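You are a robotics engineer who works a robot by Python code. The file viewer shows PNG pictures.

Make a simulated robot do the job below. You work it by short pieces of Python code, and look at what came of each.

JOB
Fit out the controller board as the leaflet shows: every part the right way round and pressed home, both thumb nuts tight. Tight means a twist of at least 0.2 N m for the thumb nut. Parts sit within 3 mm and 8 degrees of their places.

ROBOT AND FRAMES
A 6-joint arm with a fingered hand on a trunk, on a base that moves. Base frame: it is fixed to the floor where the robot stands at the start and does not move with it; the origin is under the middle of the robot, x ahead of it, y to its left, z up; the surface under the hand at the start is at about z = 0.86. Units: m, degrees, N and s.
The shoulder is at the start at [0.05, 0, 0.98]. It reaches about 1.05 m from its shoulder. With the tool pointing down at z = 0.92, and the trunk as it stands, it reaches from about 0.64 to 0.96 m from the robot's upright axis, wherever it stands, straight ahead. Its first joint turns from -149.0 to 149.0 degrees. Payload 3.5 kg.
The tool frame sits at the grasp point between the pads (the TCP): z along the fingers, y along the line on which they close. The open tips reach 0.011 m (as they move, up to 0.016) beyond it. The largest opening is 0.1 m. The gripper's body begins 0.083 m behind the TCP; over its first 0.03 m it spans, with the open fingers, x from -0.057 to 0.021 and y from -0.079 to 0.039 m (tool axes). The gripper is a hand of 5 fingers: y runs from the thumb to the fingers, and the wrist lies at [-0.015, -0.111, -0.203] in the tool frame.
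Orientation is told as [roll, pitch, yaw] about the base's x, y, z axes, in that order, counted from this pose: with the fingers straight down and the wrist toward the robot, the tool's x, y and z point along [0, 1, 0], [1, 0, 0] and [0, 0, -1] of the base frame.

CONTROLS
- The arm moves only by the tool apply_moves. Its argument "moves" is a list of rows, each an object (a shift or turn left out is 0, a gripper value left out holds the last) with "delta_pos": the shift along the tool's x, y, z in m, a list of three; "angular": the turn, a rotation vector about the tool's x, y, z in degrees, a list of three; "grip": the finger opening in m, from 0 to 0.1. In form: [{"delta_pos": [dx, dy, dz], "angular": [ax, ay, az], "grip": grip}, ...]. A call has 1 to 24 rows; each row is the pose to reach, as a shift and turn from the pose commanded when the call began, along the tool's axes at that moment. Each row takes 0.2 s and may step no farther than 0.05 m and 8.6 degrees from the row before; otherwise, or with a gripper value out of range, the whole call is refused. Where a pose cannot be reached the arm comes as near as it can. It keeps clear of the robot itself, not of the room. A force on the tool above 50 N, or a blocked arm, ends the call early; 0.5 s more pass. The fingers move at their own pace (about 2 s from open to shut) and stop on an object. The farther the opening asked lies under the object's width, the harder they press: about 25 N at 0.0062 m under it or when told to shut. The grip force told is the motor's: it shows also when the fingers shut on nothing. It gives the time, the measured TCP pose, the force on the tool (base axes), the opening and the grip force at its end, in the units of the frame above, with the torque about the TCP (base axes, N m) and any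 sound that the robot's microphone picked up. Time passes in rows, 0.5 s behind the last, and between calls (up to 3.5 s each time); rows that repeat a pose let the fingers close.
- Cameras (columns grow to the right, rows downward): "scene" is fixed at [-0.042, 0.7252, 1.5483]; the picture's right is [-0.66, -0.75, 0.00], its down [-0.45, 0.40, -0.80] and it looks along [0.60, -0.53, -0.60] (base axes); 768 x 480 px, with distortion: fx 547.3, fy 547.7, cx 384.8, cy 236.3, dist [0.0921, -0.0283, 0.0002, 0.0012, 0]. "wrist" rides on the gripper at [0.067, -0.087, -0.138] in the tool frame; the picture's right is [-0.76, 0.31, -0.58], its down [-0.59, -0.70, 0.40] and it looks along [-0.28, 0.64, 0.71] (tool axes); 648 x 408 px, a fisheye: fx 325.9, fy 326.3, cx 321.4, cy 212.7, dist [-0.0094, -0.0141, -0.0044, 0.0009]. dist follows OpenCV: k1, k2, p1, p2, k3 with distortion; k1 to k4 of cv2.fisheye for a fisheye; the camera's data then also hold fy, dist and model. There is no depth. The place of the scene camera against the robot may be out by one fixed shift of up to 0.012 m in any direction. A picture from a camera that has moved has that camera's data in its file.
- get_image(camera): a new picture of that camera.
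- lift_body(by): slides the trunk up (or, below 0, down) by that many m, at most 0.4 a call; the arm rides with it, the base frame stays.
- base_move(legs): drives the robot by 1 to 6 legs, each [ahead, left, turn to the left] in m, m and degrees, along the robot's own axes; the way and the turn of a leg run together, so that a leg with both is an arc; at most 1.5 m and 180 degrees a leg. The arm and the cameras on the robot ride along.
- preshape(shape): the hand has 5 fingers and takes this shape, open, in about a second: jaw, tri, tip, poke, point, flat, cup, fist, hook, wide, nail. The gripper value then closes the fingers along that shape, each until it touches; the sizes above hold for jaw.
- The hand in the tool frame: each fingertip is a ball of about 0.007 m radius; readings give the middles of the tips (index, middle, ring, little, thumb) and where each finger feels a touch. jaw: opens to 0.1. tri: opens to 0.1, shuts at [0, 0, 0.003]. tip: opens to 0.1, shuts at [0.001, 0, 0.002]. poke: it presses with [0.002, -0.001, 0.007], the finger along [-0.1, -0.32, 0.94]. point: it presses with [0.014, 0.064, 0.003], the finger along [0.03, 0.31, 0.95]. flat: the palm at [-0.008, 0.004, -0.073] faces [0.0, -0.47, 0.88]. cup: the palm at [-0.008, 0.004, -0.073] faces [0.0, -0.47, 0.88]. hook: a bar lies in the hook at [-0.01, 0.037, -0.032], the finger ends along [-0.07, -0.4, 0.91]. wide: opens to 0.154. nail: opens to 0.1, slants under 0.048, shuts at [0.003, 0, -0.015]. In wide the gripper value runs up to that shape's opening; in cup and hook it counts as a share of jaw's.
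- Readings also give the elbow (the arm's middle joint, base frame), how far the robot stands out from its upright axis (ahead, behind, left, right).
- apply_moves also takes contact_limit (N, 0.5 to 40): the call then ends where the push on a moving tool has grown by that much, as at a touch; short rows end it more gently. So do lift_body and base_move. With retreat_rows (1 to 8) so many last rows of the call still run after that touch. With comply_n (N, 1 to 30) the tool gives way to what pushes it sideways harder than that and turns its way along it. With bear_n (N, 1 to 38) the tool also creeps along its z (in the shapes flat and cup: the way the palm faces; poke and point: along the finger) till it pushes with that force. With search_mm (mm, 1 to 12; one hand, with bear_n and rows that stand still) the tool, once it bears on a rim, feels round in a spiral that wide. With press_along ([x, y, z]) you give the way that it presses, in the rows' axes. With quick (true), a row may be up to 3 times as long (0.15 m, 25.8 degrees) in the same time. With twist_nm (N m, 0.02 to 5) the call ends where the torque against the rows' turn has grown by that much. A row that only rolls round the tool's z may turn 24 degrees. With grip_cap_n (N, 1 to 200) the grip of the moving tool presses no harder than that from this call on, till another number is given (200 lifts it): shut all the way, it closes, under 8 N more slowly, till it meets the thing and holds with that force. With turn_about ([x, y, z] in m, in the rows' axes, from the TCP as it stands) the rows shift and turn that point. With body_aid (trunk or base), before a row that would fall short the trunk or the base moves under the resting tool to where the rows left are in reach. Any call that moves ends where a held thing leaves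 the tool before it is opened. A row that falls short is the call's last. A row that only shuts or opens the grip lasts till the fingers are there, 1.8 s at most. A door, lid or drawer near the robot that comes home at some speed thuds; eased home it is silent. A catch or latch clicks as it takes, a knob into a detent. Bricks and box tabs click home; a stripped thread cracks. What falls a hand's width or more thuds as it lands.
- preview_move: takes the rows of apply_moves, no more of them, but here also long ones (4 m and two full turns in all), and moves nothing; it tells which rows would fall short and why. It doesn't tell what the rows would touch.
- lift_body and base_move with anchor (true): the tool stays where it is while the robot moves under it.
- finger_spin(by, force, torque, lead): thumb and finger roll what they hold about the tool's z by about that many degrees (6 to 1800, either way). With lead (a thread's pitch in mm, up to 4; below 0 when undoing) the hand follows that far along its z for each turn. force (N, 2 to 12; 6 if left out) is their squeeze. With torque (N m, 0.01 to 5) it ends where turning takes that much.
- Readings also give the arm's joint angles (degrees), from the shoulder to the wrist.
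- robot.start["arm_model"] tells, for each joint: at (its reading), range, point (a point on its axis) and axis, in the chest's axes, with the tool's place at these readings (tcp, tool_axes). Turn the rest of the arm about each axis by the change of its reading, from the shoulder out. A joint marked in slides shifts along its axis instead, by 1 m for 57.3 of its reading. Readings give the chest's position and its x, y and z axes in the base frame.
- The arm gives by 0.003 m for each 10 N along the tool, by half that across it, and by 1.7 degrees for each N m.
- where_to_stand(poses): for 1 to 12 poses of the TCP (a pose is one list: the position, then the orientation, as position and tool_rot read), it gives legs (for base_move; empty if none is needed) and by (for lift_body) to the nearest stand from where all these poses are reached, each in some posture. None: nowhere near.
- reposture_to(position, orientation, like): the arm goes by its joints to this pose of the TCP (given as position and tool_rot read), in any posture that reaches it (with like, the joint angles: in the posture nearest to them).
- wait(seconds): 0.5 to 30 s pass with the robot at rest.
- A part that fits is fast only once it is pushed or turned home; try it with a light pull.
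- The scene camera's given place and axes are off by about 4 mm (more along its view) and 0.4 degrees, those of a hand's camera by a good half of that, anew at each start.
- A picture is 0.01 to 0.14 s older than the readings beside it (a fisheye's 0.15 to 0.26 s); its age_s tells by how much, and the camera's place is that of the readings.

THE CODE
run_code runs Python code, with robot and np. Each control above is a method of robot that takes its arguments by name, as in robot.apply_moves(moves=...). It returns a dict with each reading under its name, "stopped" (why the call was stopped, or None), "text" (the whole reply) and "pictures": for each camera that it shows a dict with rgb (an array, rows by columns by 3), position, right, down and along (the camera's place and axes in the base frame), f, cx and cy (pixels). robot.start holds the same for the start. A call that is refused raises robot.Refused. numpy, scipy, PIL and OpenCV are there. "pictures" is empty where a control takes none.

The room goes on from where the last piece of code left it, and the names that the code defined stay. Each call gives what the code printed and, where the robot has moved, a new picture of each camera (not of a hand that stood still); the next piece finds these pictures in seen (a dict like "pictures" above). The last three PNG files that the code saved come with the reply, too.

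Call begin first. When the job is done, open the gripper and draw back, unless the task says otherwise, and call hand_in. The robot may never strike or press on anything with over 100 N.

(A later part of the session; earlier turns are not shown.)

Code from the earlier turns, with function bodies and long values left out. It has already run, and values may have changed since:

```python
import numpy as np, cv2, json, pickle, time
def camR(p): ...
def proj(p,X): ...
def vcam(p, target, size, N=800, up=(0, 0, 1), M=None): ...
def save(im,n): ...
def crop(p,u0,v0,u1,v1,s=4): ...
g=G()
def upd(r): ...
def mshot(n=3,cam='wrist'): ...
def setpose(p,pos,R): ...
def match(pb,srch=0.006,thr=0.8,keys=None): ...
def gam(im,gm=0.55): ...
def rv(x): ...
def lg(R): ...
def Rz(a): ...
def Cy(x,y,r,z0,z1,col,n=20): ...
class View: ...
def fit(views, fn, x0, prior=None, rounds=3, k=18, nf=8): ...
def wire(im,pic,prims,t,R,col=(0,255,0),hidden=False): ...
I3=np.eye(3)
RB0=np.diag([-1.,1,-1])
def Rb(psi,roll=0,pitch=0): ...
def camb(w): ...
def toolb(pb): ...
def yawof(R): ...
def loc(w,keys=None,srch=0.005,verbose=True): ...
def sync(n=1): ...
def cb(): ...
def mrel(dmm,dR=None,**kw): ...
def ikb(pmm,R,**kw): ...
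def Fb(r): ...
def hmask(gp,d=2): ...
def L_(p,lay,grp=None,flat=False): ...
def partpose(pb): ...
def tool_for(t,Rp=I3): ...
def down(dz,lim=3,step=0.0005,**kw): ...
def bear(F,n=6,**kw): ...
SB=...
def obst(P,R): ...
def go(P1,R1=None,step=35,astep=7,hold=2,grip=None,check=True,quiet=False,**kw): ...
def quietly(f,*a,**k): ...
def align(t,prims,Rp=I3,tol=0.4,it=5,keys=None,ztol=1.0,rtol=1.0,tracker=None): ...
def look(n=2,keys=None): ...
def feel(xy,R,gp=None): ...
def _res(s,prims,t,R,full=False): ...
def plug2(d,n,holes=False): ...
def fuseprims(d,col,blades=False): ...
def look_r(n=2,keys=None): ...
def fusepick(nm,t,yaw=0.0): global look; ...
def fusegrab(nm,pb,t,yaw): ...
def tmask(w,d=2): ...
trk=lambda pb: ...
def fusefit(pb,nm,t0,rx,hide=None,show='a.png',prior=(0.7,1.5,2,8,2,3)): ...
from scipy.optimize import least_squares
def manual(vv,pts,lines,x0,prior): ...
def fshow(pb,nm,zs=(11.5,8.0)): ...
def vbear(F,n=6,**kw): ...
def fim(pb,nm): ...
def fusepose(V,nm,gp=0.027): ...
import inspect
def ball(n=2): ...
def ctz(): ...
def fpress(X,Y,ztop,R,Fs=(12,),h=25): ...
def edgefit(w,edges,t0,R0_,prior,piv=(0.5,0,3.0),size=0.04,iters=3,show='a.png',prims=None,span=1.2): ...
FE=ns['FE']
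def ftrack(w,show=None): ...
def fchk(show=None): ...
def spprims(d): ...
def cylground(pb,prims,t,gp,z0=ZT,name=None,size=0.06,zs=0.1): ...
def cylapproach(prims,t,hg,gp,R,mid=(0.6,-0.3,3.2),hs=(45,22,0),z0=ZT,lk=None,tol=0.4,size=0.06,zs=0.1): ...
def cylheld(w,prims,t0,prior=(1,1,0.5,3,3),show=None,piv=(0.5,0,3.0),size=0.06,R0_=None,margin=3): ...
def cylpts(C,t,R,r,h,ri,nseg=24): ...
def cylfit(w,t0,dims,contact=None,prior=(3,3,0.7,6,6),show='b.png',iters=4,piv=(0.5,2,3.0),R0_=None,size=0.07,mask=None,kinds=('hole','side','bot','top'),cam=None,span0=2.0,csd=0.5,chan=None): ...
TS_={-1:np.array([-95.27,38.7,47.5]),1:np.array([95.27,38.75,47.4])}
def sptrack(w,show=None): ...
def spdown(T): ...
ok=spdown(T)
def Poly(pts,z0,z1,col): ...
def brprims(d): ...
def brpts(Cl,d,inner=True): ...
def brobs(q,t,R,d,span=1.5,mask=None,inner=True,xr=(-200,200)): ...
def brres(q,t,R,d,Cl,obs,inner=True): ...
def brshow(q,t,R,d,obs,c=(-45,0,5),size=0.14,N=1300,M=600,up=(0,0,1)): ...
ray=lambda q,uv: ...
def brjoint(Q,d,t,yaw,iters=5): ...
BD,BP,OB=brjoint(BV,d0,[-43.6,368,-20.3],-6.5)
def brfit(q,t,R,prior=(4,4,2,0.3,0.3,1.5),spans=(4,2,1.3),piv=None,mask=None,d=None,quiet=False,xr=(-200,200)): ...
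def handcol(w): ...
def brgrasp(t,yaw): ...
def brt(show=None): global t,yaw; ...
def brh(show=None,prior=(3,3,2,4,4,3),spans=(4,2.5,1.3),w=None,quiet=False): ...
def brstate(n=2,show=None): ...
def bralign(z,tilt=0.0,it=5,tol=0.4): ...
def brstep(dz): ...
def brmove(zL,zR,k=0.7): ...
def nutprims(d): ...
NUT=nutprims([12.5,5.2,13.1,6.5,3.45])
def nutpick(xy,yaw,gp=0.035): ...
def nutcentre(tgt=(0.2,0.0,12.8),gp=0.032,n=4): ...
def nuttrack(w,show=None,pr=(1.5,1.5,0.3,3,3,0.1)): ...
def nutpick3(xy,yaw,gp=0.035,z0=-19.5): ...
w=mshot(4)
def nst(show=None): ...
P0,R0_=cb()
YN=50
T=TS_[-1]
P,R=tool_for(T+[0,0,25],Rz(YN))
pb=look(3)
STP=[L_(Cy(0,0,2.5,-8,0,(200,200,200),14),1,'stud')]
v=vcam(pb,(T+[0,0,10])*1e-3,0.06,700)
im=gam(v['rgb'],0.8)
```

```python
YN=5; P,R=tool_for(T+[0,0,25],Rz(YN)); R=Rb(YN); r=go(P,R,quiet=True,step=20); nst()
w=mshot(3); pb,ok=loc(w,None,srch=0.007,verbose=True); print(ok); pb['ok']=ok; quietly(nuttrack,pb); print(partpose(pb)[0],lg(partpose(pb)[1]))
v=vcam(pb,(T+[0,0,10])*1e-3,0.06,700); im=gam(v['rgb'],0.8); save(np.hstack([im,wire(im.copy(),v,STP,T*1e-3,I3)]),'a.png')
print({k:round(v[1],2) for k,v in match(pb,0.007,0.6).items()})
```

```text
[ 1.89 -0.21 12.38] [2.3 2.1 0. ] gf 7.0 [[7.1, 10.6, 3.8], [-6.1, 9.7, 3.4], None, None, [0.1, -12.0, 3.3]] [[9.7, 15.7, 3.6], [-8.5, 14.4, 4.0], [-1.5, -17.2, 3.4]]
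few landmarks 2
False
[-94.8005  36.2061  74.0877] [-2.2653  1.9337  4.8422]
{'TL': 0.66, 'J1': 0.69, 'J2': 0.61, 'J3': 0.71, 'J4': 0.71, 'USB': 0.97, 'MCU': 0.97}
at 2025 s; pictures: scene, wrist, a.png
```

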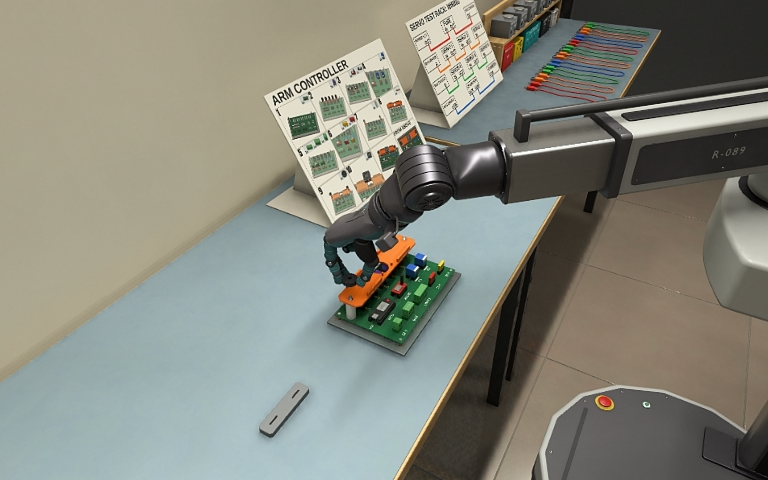

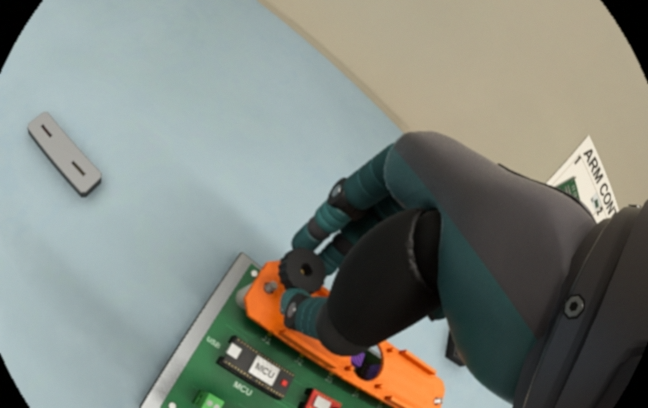

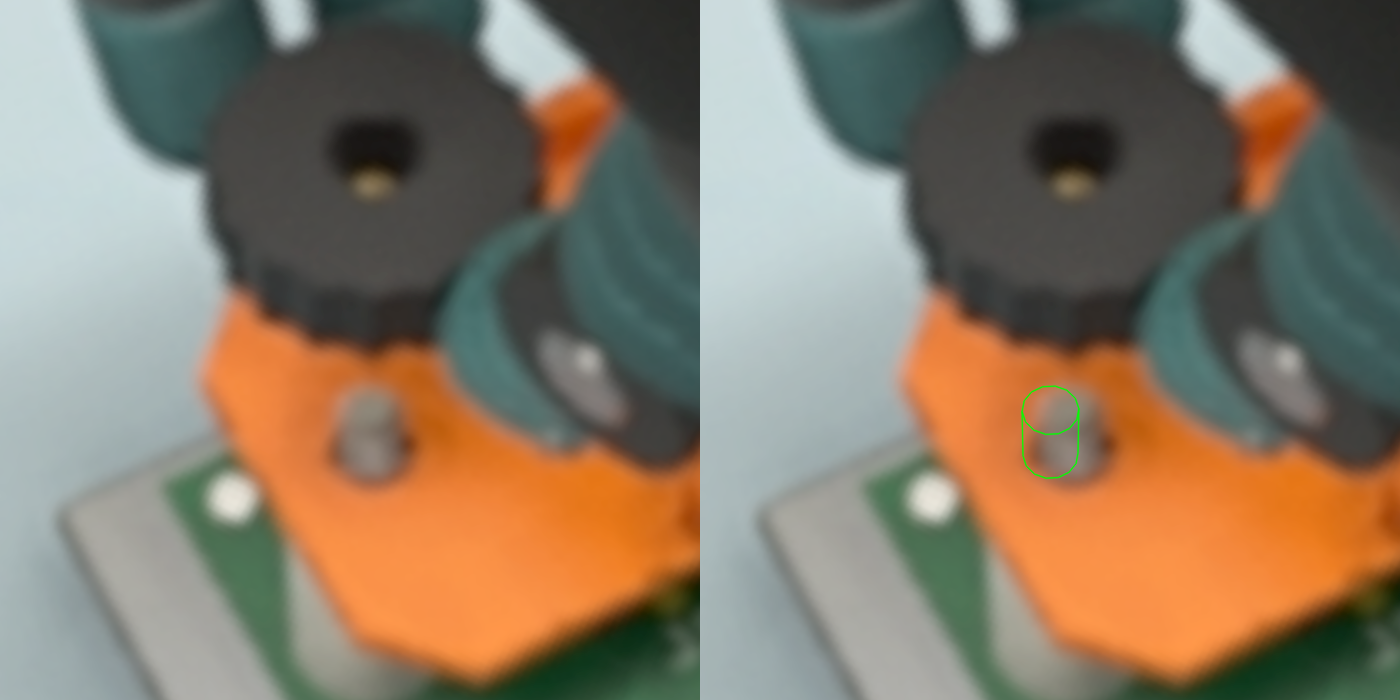

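```python
BRP=np.array([0,38.7,37.3])
def look_b(n=2,keys=None,verbose=False):
    w=mshot(n); q=camb(w); q['ft']=w['ft']; m=handcol(w); v,u=np.mgrid[:m.shape[0],:m.shape[1]]
    m=m|(hmask(0.02,2)&(u>330))
    p,Rt=toolb(q); piv=p*1e3
    tb,Rq,obs=brfit(q,BRP+g.boff,I3,prior=(3,3,2,0.25,0.25,0.6),spans=(4,2,1.2),piv=piv,mask=m,quiet=not verbose)
    q2=setpose(q,(Rq.T@(q['position']*1e3-tb)+BRP)*1e-3,Rq.T@camR(q)); q2['ok']=len(obs)>50; q2['nobs']=len(obs); q2['obs']=obs; g.boff=(tb-BRP)*0.7+g.boff*0.3
    return q2
g.boff=np.zeros(3)
for i in range(2): pb=look_b(3,verbose=True)
quietly(nuttrack,pb); print(partpose(pb)[0],lg(partpose(pb)[1]))
STP=[L_(Cy(0,0,2.5,-7.9,0,(200,200,200),14),1,'stud'),L_(Cy(0,0,3.4,-7.9,-7.85,(200,200,200),14),1,'hole')]
v=vcam(pb,(T+[0,0,-3])*1e-3,0.025,600); im=gam(v['rgb'],0.8); save(np.hstack([im,wire(im.copy(),v,STP,T*1e-3,I3)]),'a.png')
save(brshow(pb,BRP,I3,BD,pb['obs'],c=(-40,0,5),size=0.18,M=700),'b.png')
```

```text
bridge [ 1.58 37.21 38.3 ] dx [ 1.54 -1.3   0.91 -0.16 -0.06 -0.03] sd [0.15 0.35 0.75 0.29 0.18 0.1 ] n 78 rms 0.76
bridge [ 1.57 37.08 38.45] dx [ 0.36 -0.28  0.25 -0.22 -0.12 -0.07] sd [0.15 0.36 0.78 0.32 0.19 0.11] n 81 rms 0.83
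[-96.276   37.5561  73.1381] [-2.1786  1.9827  4.9135]
at 2025 s; pictures: a.png, b.png
```

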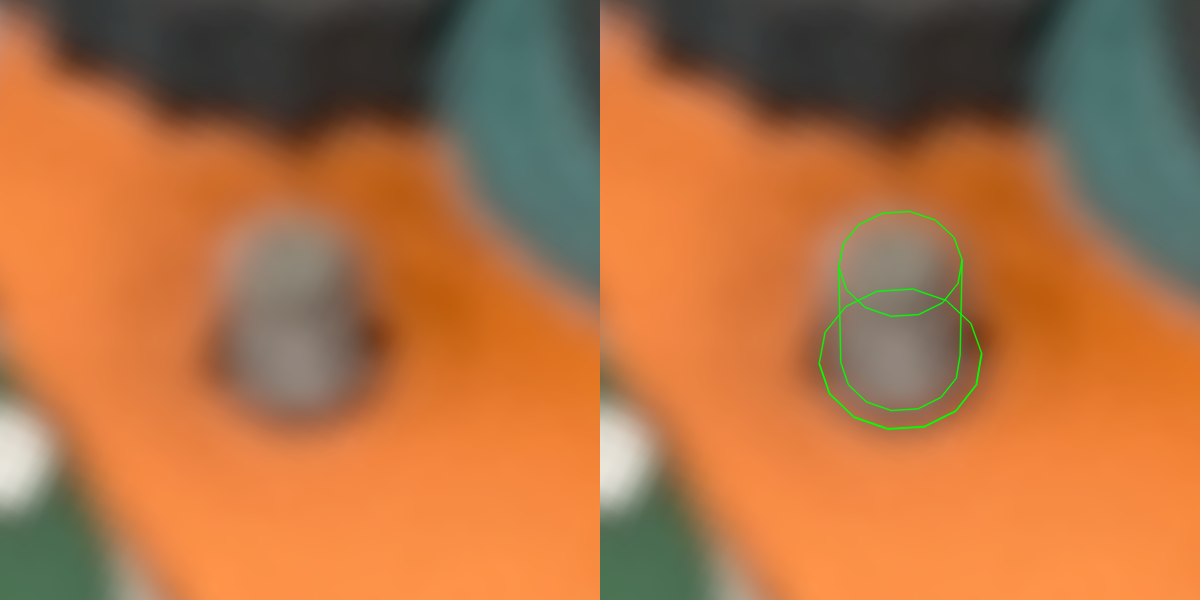

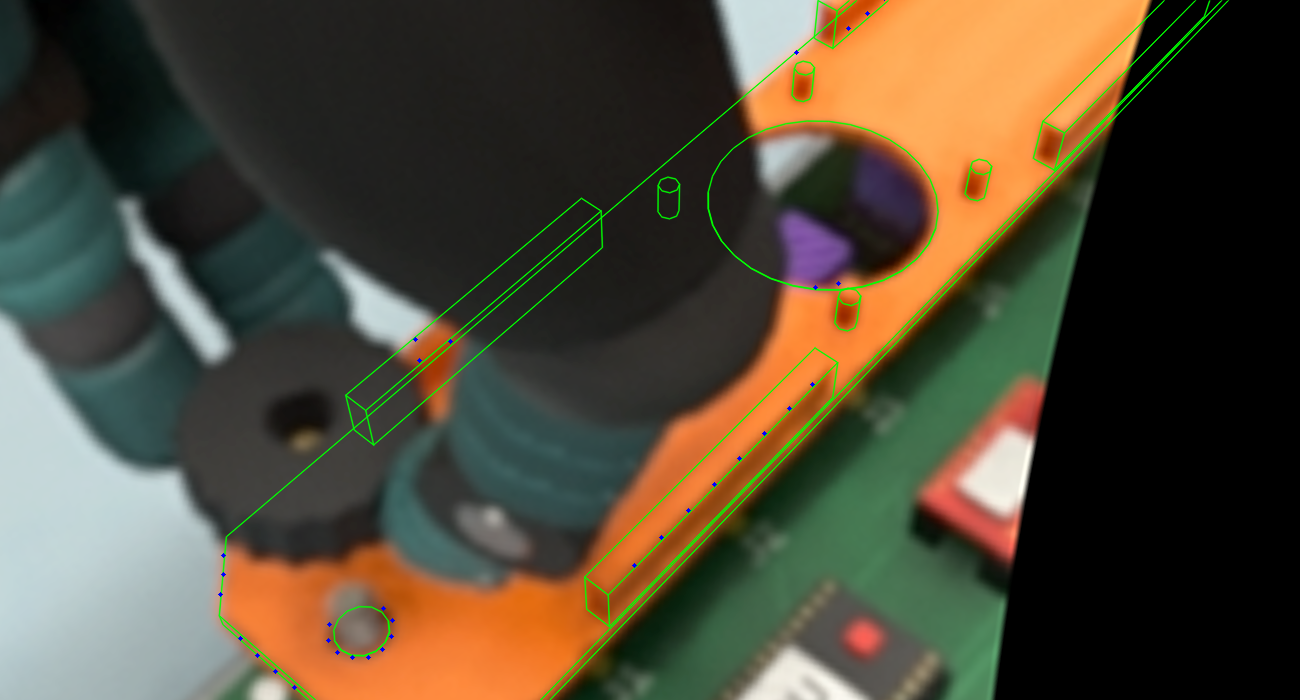

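```python
BRP=np.array([0.0,38.5,37.4])
def look_j(n=2,keys=None,verbose=False):
    w=mshot(n); q=camb(w); q['ft']=w['ft']; m=handcol(w); v,u=np.mgrid[:m.shape[0],:m.shape[1]]
    m=m|(hmask(0.02,2)&(u>330))|g.xmask(w)
    p,Rt=toolb(q); piv=p*1e3; C0=q['position']*1e3; R0_=camR(q); x=np.r_[g.joff,0,0,0]
    def mk(x): Rr=rv(x[3:]); return setpose(q,(piv+Rr@(C0-piv)+x[:3])*1e-3,Rr@R0_)
    good=('USB','MCU','RADIO','ANT','K1','K2','V12','BUS','LIM','A10','A20','BL','BR','TL','TR')
    for sp,sr in ((4,0.005),(2,0.002),(1.2,0.0016)):
        qq=mk(x); Cl,obs=brobs(qq,BRP,I3,BD,span=sp,mask=m); ms=match(qq,sr,0.85,keys=good)
        X=np.array([FE[k]['X'] for k in ms]).reshape(-1,3); U=np.array([ms[k][0] for k in ms]).reshape(-1,2)
        def res(x):
            qq=mk(x); o=[x/np.array([3,3,2,0.25,0.25,0.4])]
            if len(obs): o.append(brres(qq,BRP,I3,BD,Cl,obs)*0.6)
            if len(X): o.append(((proj(qq,X)-U)/0.2).ravel())
            return np.concatenate(o)
        s=least_squares(res,x,loss='soft_l1'); x=s.x
    sd=np.sqrt(np.diag(np.linalg.inv(s.jac.T@s.jac))); q2=mk(x); q2['ok']=sd[:2].max()<0.8; q2['obs']=obs; g.joff=x[:3]*0.7+g.joff*0.3
    if verbose: print('joint',x.round(2),'sd',sd.round(2),len(obs),list(ms))
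    return q2
g.joff=np.zeros(3); g.xmask=lambda w: np.zeros(w['rgb'].shape[:2],bool)
for i in range(2): pb=look_j(3,verbose=True)
quietly(nuttrack,pb); print(partpose(pb)[0],lg(partpose(pb)[1]))
v=vcam(pb,(T+[0,0,-3])*1e-3,0.025,600); im=gam(v['rgb'],0.8); save(np.hstack([im,wire(im.copy(),v,STP,T*1e-3,I3)]),'a.png')
YN=35; P,R=tool_for(T+[0,0,20],Rz(YN)); R=Rb(YN); r=go(P,R,quiet=True,step=20)
for i in range(2): pb=look_j(3,verbose=True)
quietly(nuttrack,pb); print(partpose(pb)[0],lg(partpose(pb)[1]))
v=vcam(pb,(T+[0,0,-3])*1e-3,0.025,600); im=gam(v['rgb'],0.8); save(np.hstack([im,wire(im.copy(),v,STP,T*1e-3,I3)]),'b.png')
```

```text
joint [-1.53  0.96 -0.42 -0.08  0.11  0.1 ] sd [0.19 0.35 0.63 0.2  0.18 0.12] 80 ['USB', 'MCU']
joint [-1.52  1.   -0.45 -0.1   0.12  0.11] sd [0.19 0.36 0.63 0.2  0.19 0.12] 80 ['USB', 'MCU']
[-96.3392  37.1784  73.6425] [-2.4193  2.0231  4.9505]
joint [-2.4  -0.68  1.41 -0.17  0.12 -0.48] sd [0.24 0.32 0.44 0.22 0.24 0.12] 55 ['BL', 'USB', 'MCU', 'V12']
joint [-2.4  -0.66  1.38 -0.18  0.12 -0.48] sd [0.24 0.33 0.45 0.22 0.24 0.12] 54 ['BL', 'USB', 'MCU', 'V12']
[-96.9199  35.9507  69.1301] [-4.1245  0.6768 34.7115]
at 2026 s; pictures: scene, wrist, a.png, b.png
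```

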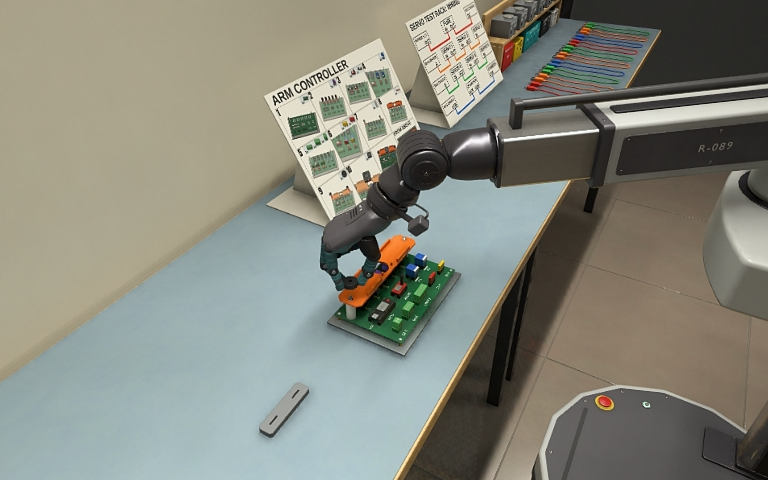

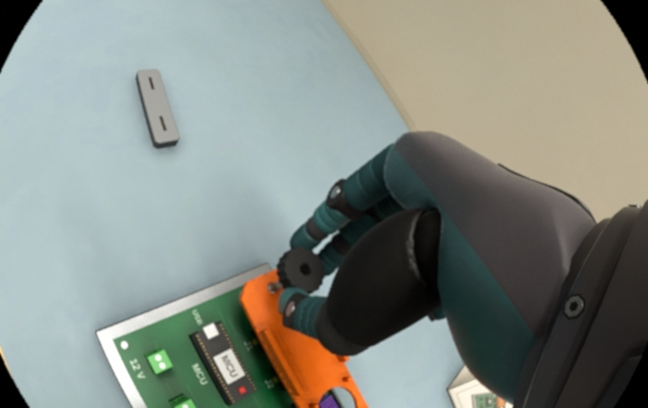

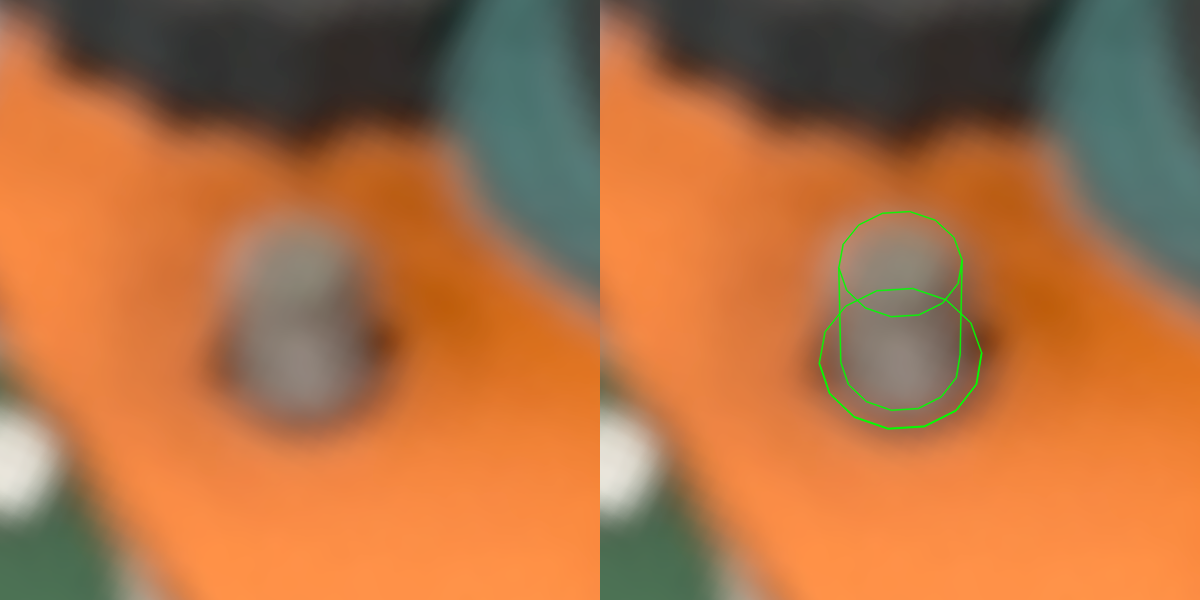

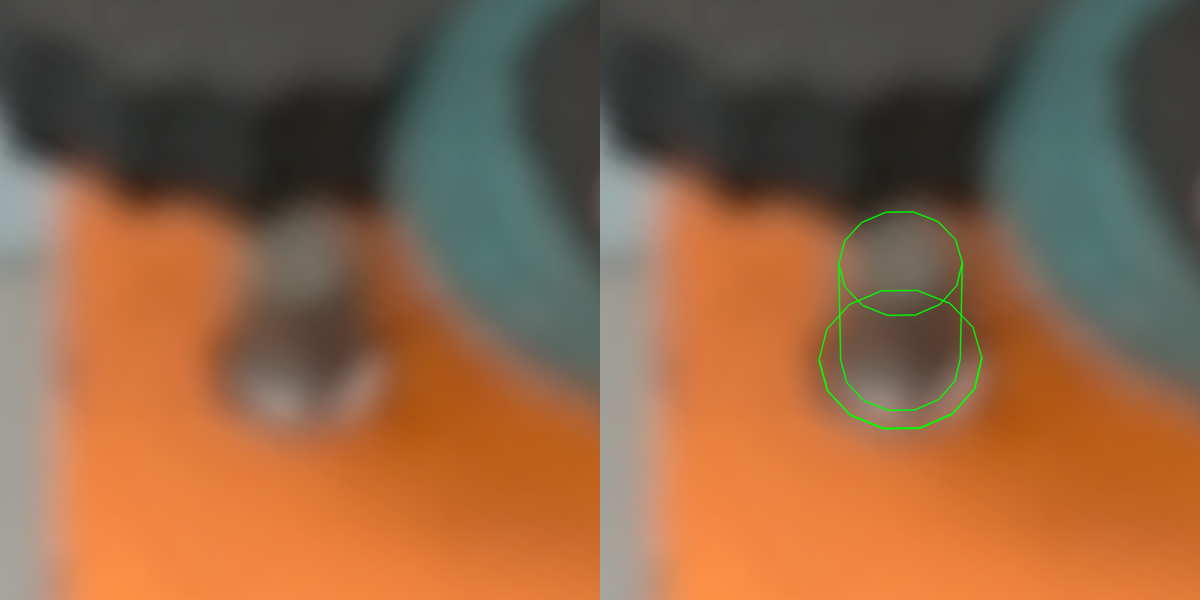

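```python
P0,R0_=cb(); r=go(P0+[-45,25,0],R0_,quiet=True,step=15); nst(); nst('a.png')
```

```text
[ 2.47 -0.67 12.34] [3.5 1.3 0.1] gf 6.9 [[6.9, 10.9, 3.9], [-6.1, 8.8, 3.5], None, None, [1.3, -12.3, 2.4]] [[9.7, 15.7, 3.6], [-9.0, 12.3, 3.6], [0.5, -17.0, 3.3]]
[ 2.47 -0.65 12.36] [3.4 1.4 0.1] gf 6.9 [[6.9, 10.9, 3.9], [-6.1, 8.8, 3.5], None, None, [1.3, -12.3, 2.4]] [[9.7, 15.7, 3.6], [-9.0, 12.3, 3.6], [0.5, -17.0, 3.3]]
at 2028 s; pictures: scene, wrist, a.png
```

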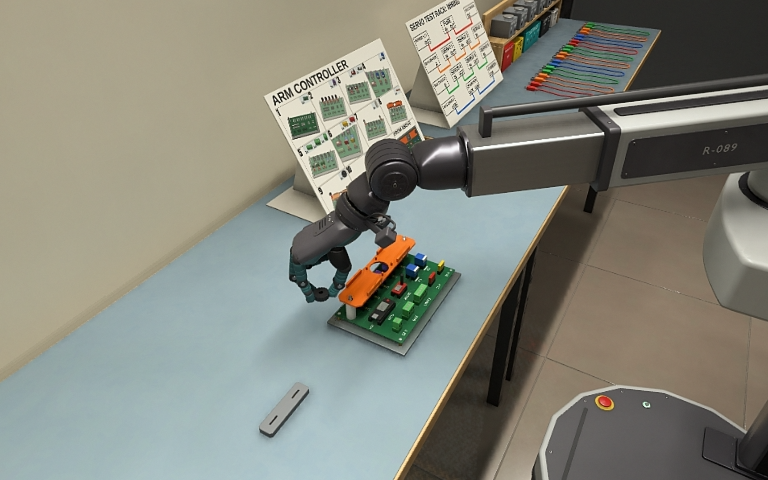

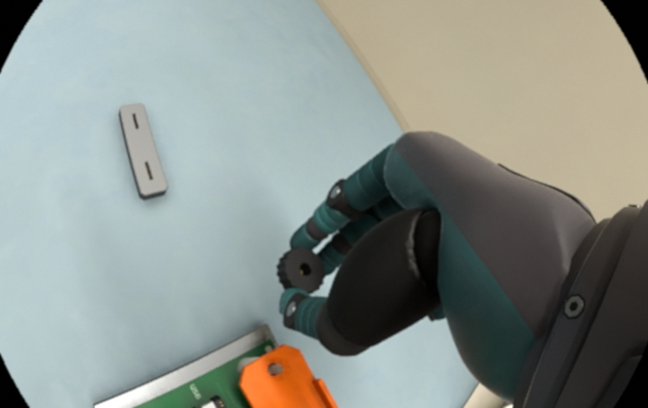

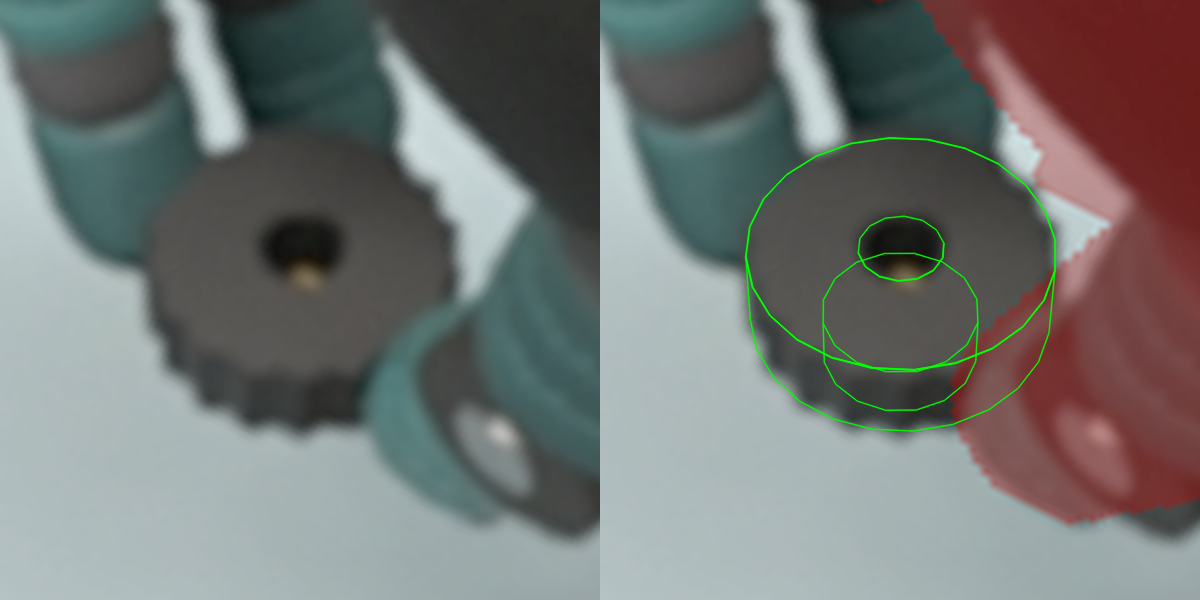

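```python
_look_lm=look; look=look_j
g.ref=(g.raw[0].copy(),g.raw[1].copy())
ntr=lambda w: nuttrack(w,pr=(1.5,1.5,0.15,1.2,1.2,0.1))
YN=35
P,R=tool_for(T+[0,0,15],Rz(YN)); r=go(P,R,quiet=True,step=15)
pb=align(T+[0,0,3],NUT,Rp=Rz(YN),tracker=ntr,it=6,rtol=1.3,tol=0.35)
def nchk(show=None):
    pb=look_j(2); quietly(ntr,pb); tp,Rq=partpose(pb); print('  nut',(tp-T).round(2),lg(Rq@Rz(-yawof(cb()[1]))).round(1),'in hand',g.tH.round(1),lg(g.RH@RB0).round(1),'gf',g.r['grasp_force'],'F',g.r['wrist_force'],'M',g.r['ft_torque'])
    if show:
        v=vcam(pb,(T+[0,0,3])*1e-3,0.06,600); im=gam(v['rgb'],0.7); s=mshot(3,'scene'); uv=proj(SB,T[None]*1e-3)[0].round().astype(int)
        save(np.hstack([im,wire(im.copy(),v,NUT,tp*1e-3,Rq),cv2.resize(gam(crop(s,uv[0]-25,uv[1]-30,uv[0]+25,uv[1]+20,12),0.7),(600,600))]),show)
    return pb,tp,Rq
r=down(8,lim=1.2,step=0.0004); nchk('a.png');
```

```text
part err [  1.54   1.28 -12.45] [0.6 0.4 0. ] | in hand [ 2.5 -0.7 12.4] [3.9 1.4 0.1]
 part err [-0.28 -0.54 -0.65] [ 0.5 -0.4 -0. ] | in hand [ 2.6 -0.6 12.4] [3.3 2.  0. ]
 part err [-0.02 -0.06 -0.01] [ 0.6 -0.3 -0.1] | in hand [ 2.6 -0.6 12.4] [3.4 1.9 0. ]
stopped: stopped in row 12: the force on the tool changed by as much as was asked; the commanded po
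t=2034.5 idx [ 9.7 15.7  3.6] th [ -1.3 -17.    3.6] gf 7.3 touch [[7.3, 11.2, 4.1], [0.1, -11.1, 2.3]] F [1.2, 0.1, -0.1] Fb [ 0.3  1.2 -0.1] []
  nut [-0.07  0.03 -2.13] [-0.3 -0.1 -0.1] in hand [ 2.5 -0.4 12.4] [3.5 1.5 0. ] gf 7.3 F [1.2, 0.1, -0.1] M [-0.02, 0.0, 0.0]
at 2035 s; pictures: scene, wrist, a.png
```

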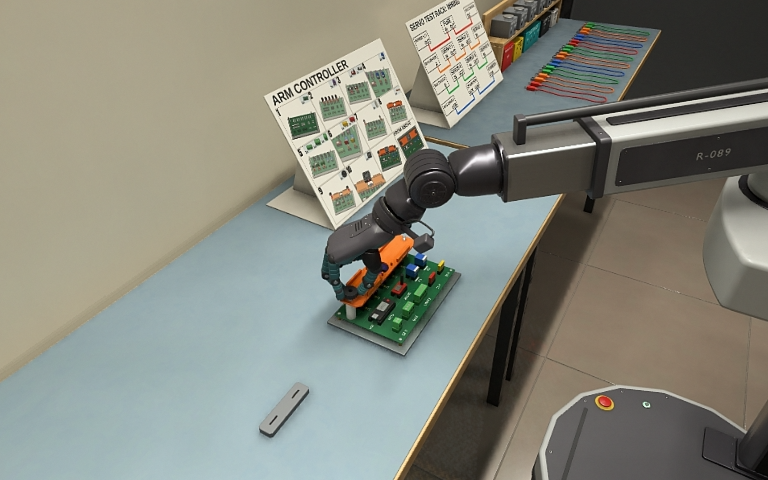

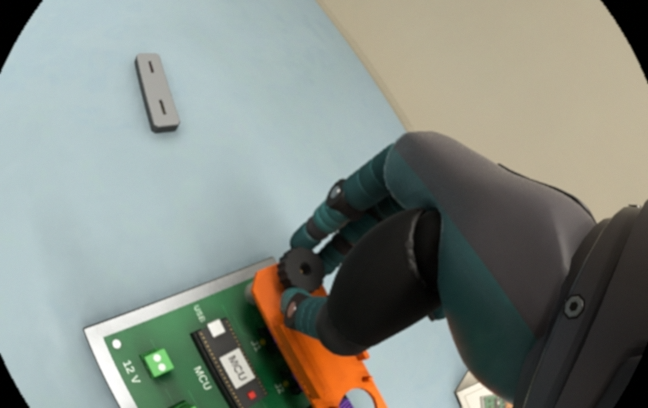

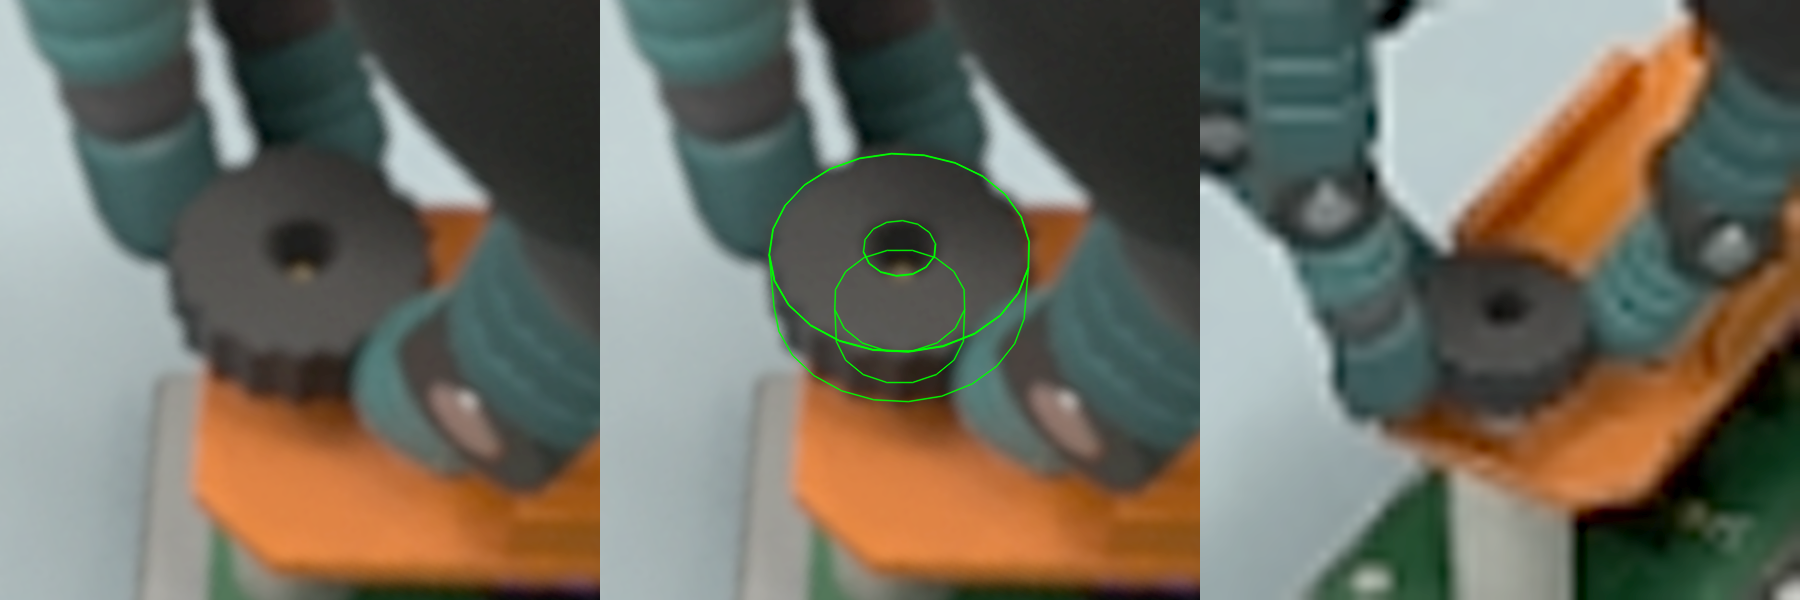

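```python
r=bear(3,6); nchk('a.png'); print(r['text'])
```

```text
bear 3 t=2035.9 idx [ 8.9 17.   2.7] th [ -0.3 -16.6   2.7] gf 6.9 touch [[7.1, 12.2, 3.0], [1.3, -10.2, 2.9]] F [2.0, -0.9, 2.9] mean [1.67, 0.44, 1.6] | []
  nut [-0.34  1.11 -4.57] [-1.2  0.2 -0.1] in hand [ 2.2  0.5 12.3] [3.9 2.3 0. ] gf 6.9 F [2.0, -0.9, 2.9] M [-0.01, 0.01, 0.01]
time_s: 2035.9
position: [0.497, 0.3321, 0.9361]
tool_rot: [-1.5, -3.2, 53.9]
wrist_force: [2.0, -0.9, 2.9]
mean force: [1.67, 0.44, 1.6]
ft_torque: [-0.01, 0.01, 0.01]
width: 0.0181
grasp_force: 6.9
shape: tri
fingertips: [[0.0089, 0.017, 0.0027], [-0.0082, 0.0139, 0.0039], [-0.023, -0.0182, -0.0552], [-0.0328, -0.0175, -0.0625], [-0.0003, -0.0166, 0.0027]]
touch: [[0.0071, 0.0122, 0.003], [-0.0056, 0.0092, 0.0039], -, -, [0.0013, -0.0102, 0.0029]]
joint angles: [-35.2, 83.7, 0.0, 5.9, -1.5, -43.6, 0.3]
elbow: [0.3746, 0.1481, 1.1395]
joints allow a turn about the tool's z of: [140.0, -150.0]
trunk travel left (down, up): [-0.691, 0.019]
robot x, y, heading: [0.046, -0.2582, 18.8]
stands out: [0.666, 0.331, 0.454, 0.318]
chest position: [0.046, -0.2569, 1.1954]
chest axes: [[0.9465, 0.3227, 0.0008], [-0.3227, 0.9465, -0.0013], [-0.0012, 0.0009, 1.0]]
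at 2036 s; pictures: scene, wrist, a.png
```

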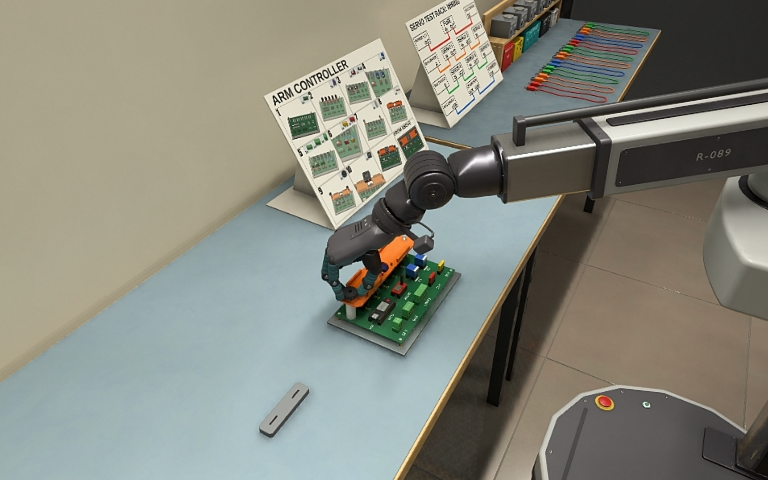

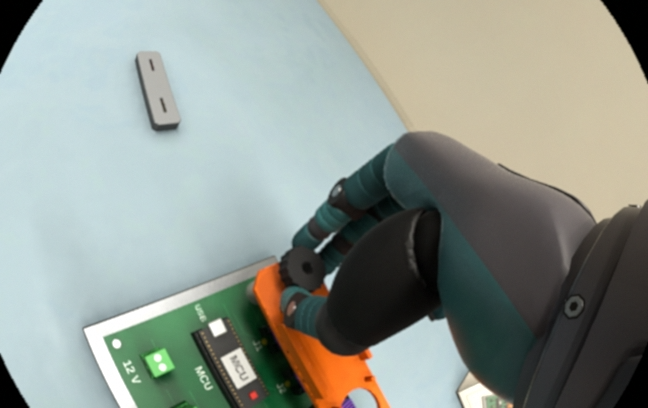

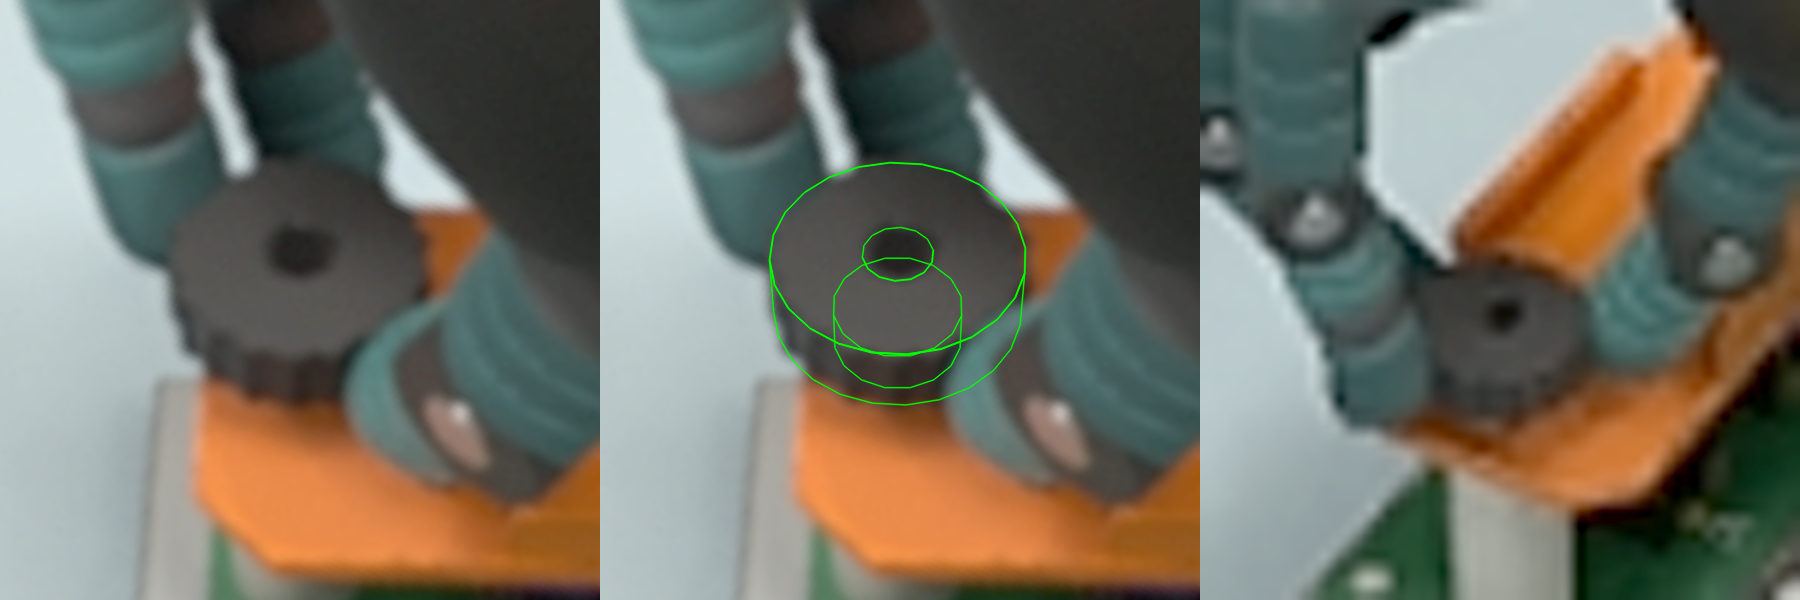

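```python
def nutturn(ang,F=2.5,tw=0.12,step=8.0,pt=None,**kw):
    Rt=cb()[1]; a=Rt.T@np.array([0,0,-1.0]); n=int(np.ceil(abs(ang)/step)); assert n<=23
    pt=(g.tH+g.RH@[0,0,9.0]) if pt is None else np.array(pt,float)
    rows=[dict(delta_pos=[0,0,0],angular=(a*ang*(i+1)/n).tolist()) for i in range(n)]; rows.append(dict(rows[-1]))
    y0=yawof(cb()[1]); z0=cb()[0][2]
    if F: kw.update(bear_n=F,press_along=a.tolist())
    r=upd(robot.apply_moves(moves=rows,turn_about=(pt*1e-3).tolist(),twist_nm=tw,**kw)); tx=r['text']; st=r['stopped']; keep=dict(r); sync(1)
    print('turned %.1f dz %.2f'%(y0-yawof(cb()[1]),cb()[0][2]-z0),'M',keep['ft_torque'],'F',Fb(keep).round(1),'gf',keep['grasp_force'],st,[l for l in tx.split('\n') if l.startswith(('heard','the tool went','joints allow'))]); return keep
r=nutturn(40); nchk()
r=nutturn(40); nchk('a.png');
```

```text
turned 40.1 dz -0.78 M [-0.05, 0.03, 0.02] F [ 1.2 -0.8  3.4] gf 7.0 None ["joints allow a turn about the tool's z of: [100.0, -180.0]"]
  nut [ 0.9   1.21 -5.2 ] [-0.9  0.6  0.4] in hand [ 2.   0.1 12.3] [4.1 1.8 0.1] gf 7.0 F [-0.4, -1.4, 3.4] M [-0.05, 0.03, 0.02]
turned 39.7 dz 0.22 M [-0.02, 0.04, 0.02] F [ 1.8 -2.4  2.8] gf 7.1 None ["joints allow a turn about the tool's z of: [50.0, -220.0]"]
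  nut [ 1.9   0.83 -6.11] [-0.3  1.1  1.1] in hand [ 1.4 -0.3 12.4] [3.8 1.6 0.1] gf 7.1 F [-1.7, -2.5, 2.8] M [-0.02, 0.04, 0.02]
at 2039 s; pictures: scene, wrist, a.png
```

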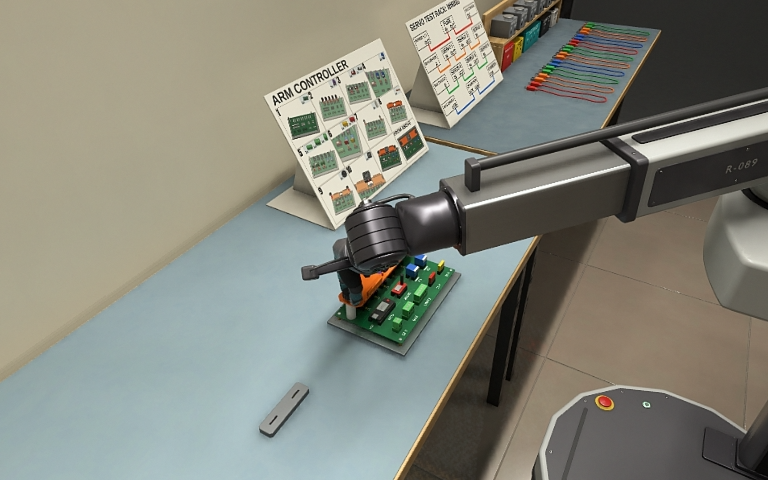

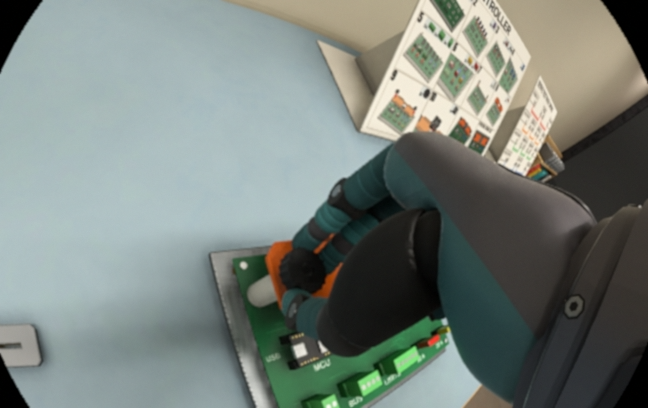

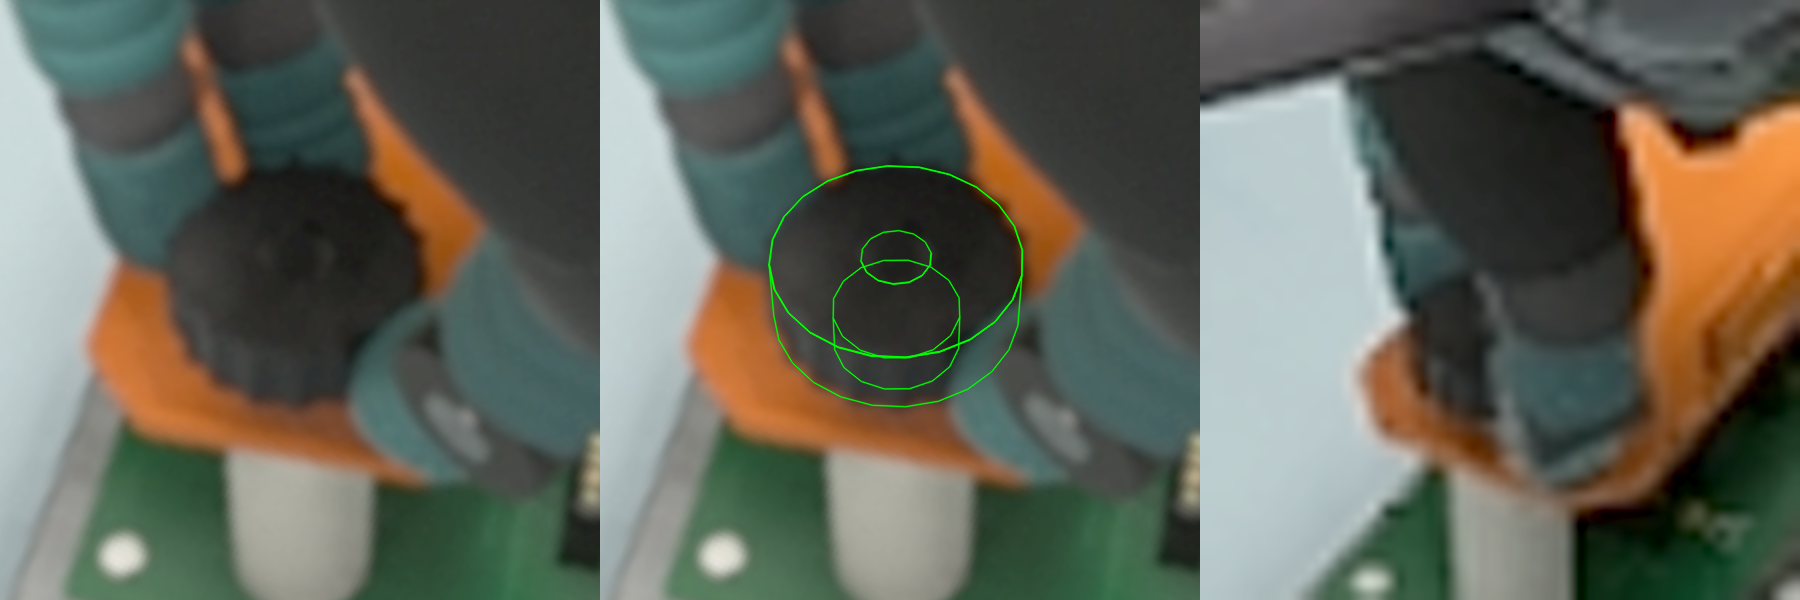

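```python
def nutz(pb=None,z0=None,show=None,mask=None,tilt=0.3):
    pb=pb or look_j(3); z0=g.nz if z0 is None else z0; m=tmask(pb,1) if mask is None else mask
    fn=lambda x:(NUT,np.array([T[0]+x[0],T[1]+x[1],z0+x[2]])*1e-3,rv([x[3],x[4],0])); x=np.zeros(5)
    for k in range(2): vs=[View(pb,*fn(x),margin=3,mask=m)]; x,sd,e=fit(vs,fn,x,prior=[0.15,0.15,3,tilt,tilt],rounds=2)
    g.nz=z0+x[2]; p,Rt=toolb(pb); th=Rt.T@(np.array([T[0],T[1],g.nz])-p*1e3); print('  nut z %.2f'%g.nz,x.round(2),np.round(e,1),'in tool',th.round(2),'tcp z %.2f'%(p[2]*1e3))
    if show:
        v=vcam(pb,(T+[0,0,3])*1e-3,0.06,600); im=gam(v['rgb'],0.6); save(np.hstack([im,wire(im.copy(),v,*fn(x))]),show)
    return pb,th
g.nz=44; pb,th=nutz(show='a.png')
r=mrel([-0.7,0.8,0],hold=2,quiet=True); print(Fb(r))
for i in range(4):
    r=mrel([0,0,0.8],hold=3,quiet=True); print(Fb(r).round(1),r.get('mean force')); nutz()
    if r['wrist_force'][2]<-1.5: break
```

```text
nut z 43.40 [ 0.17  0.29 -0.6  -0.1   0.38] [3.6] in tool [ 2.21 -2.08 10.25] tcp z 53.77
[ 3.4837 -3.4109  2.3   ]
[ 3.8 -3.3  0.5] [-3.15, -5.24, 1.1]
  nut z 43.53 [ 0.18  0.21  0.13 -0.04  0.4 ] [3.3] in tool [ 2.04 -1.99 10.82] tcp z 54.49
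[ 2.8 -4.9  1.7] [-3.29, -4.55, 1.06]
  nut z 43.46 [ 0.19  0.13 -0.07 -0.07  0.41] [3.4] in tool [ 1.91 -1.87 10.98] tcp z 54.56
[ 3.5 -3.9 -2.2] [-3.2, -4.85, -1.1]
  nut z 43.39 [ 0.19  0.19 -0.07 -0.04  0.44] [3.4] in tool [ 1.77 -1.92 11.45] tcp z 54.96
at 2042 s; pictures: scene, wrist, a.png
```

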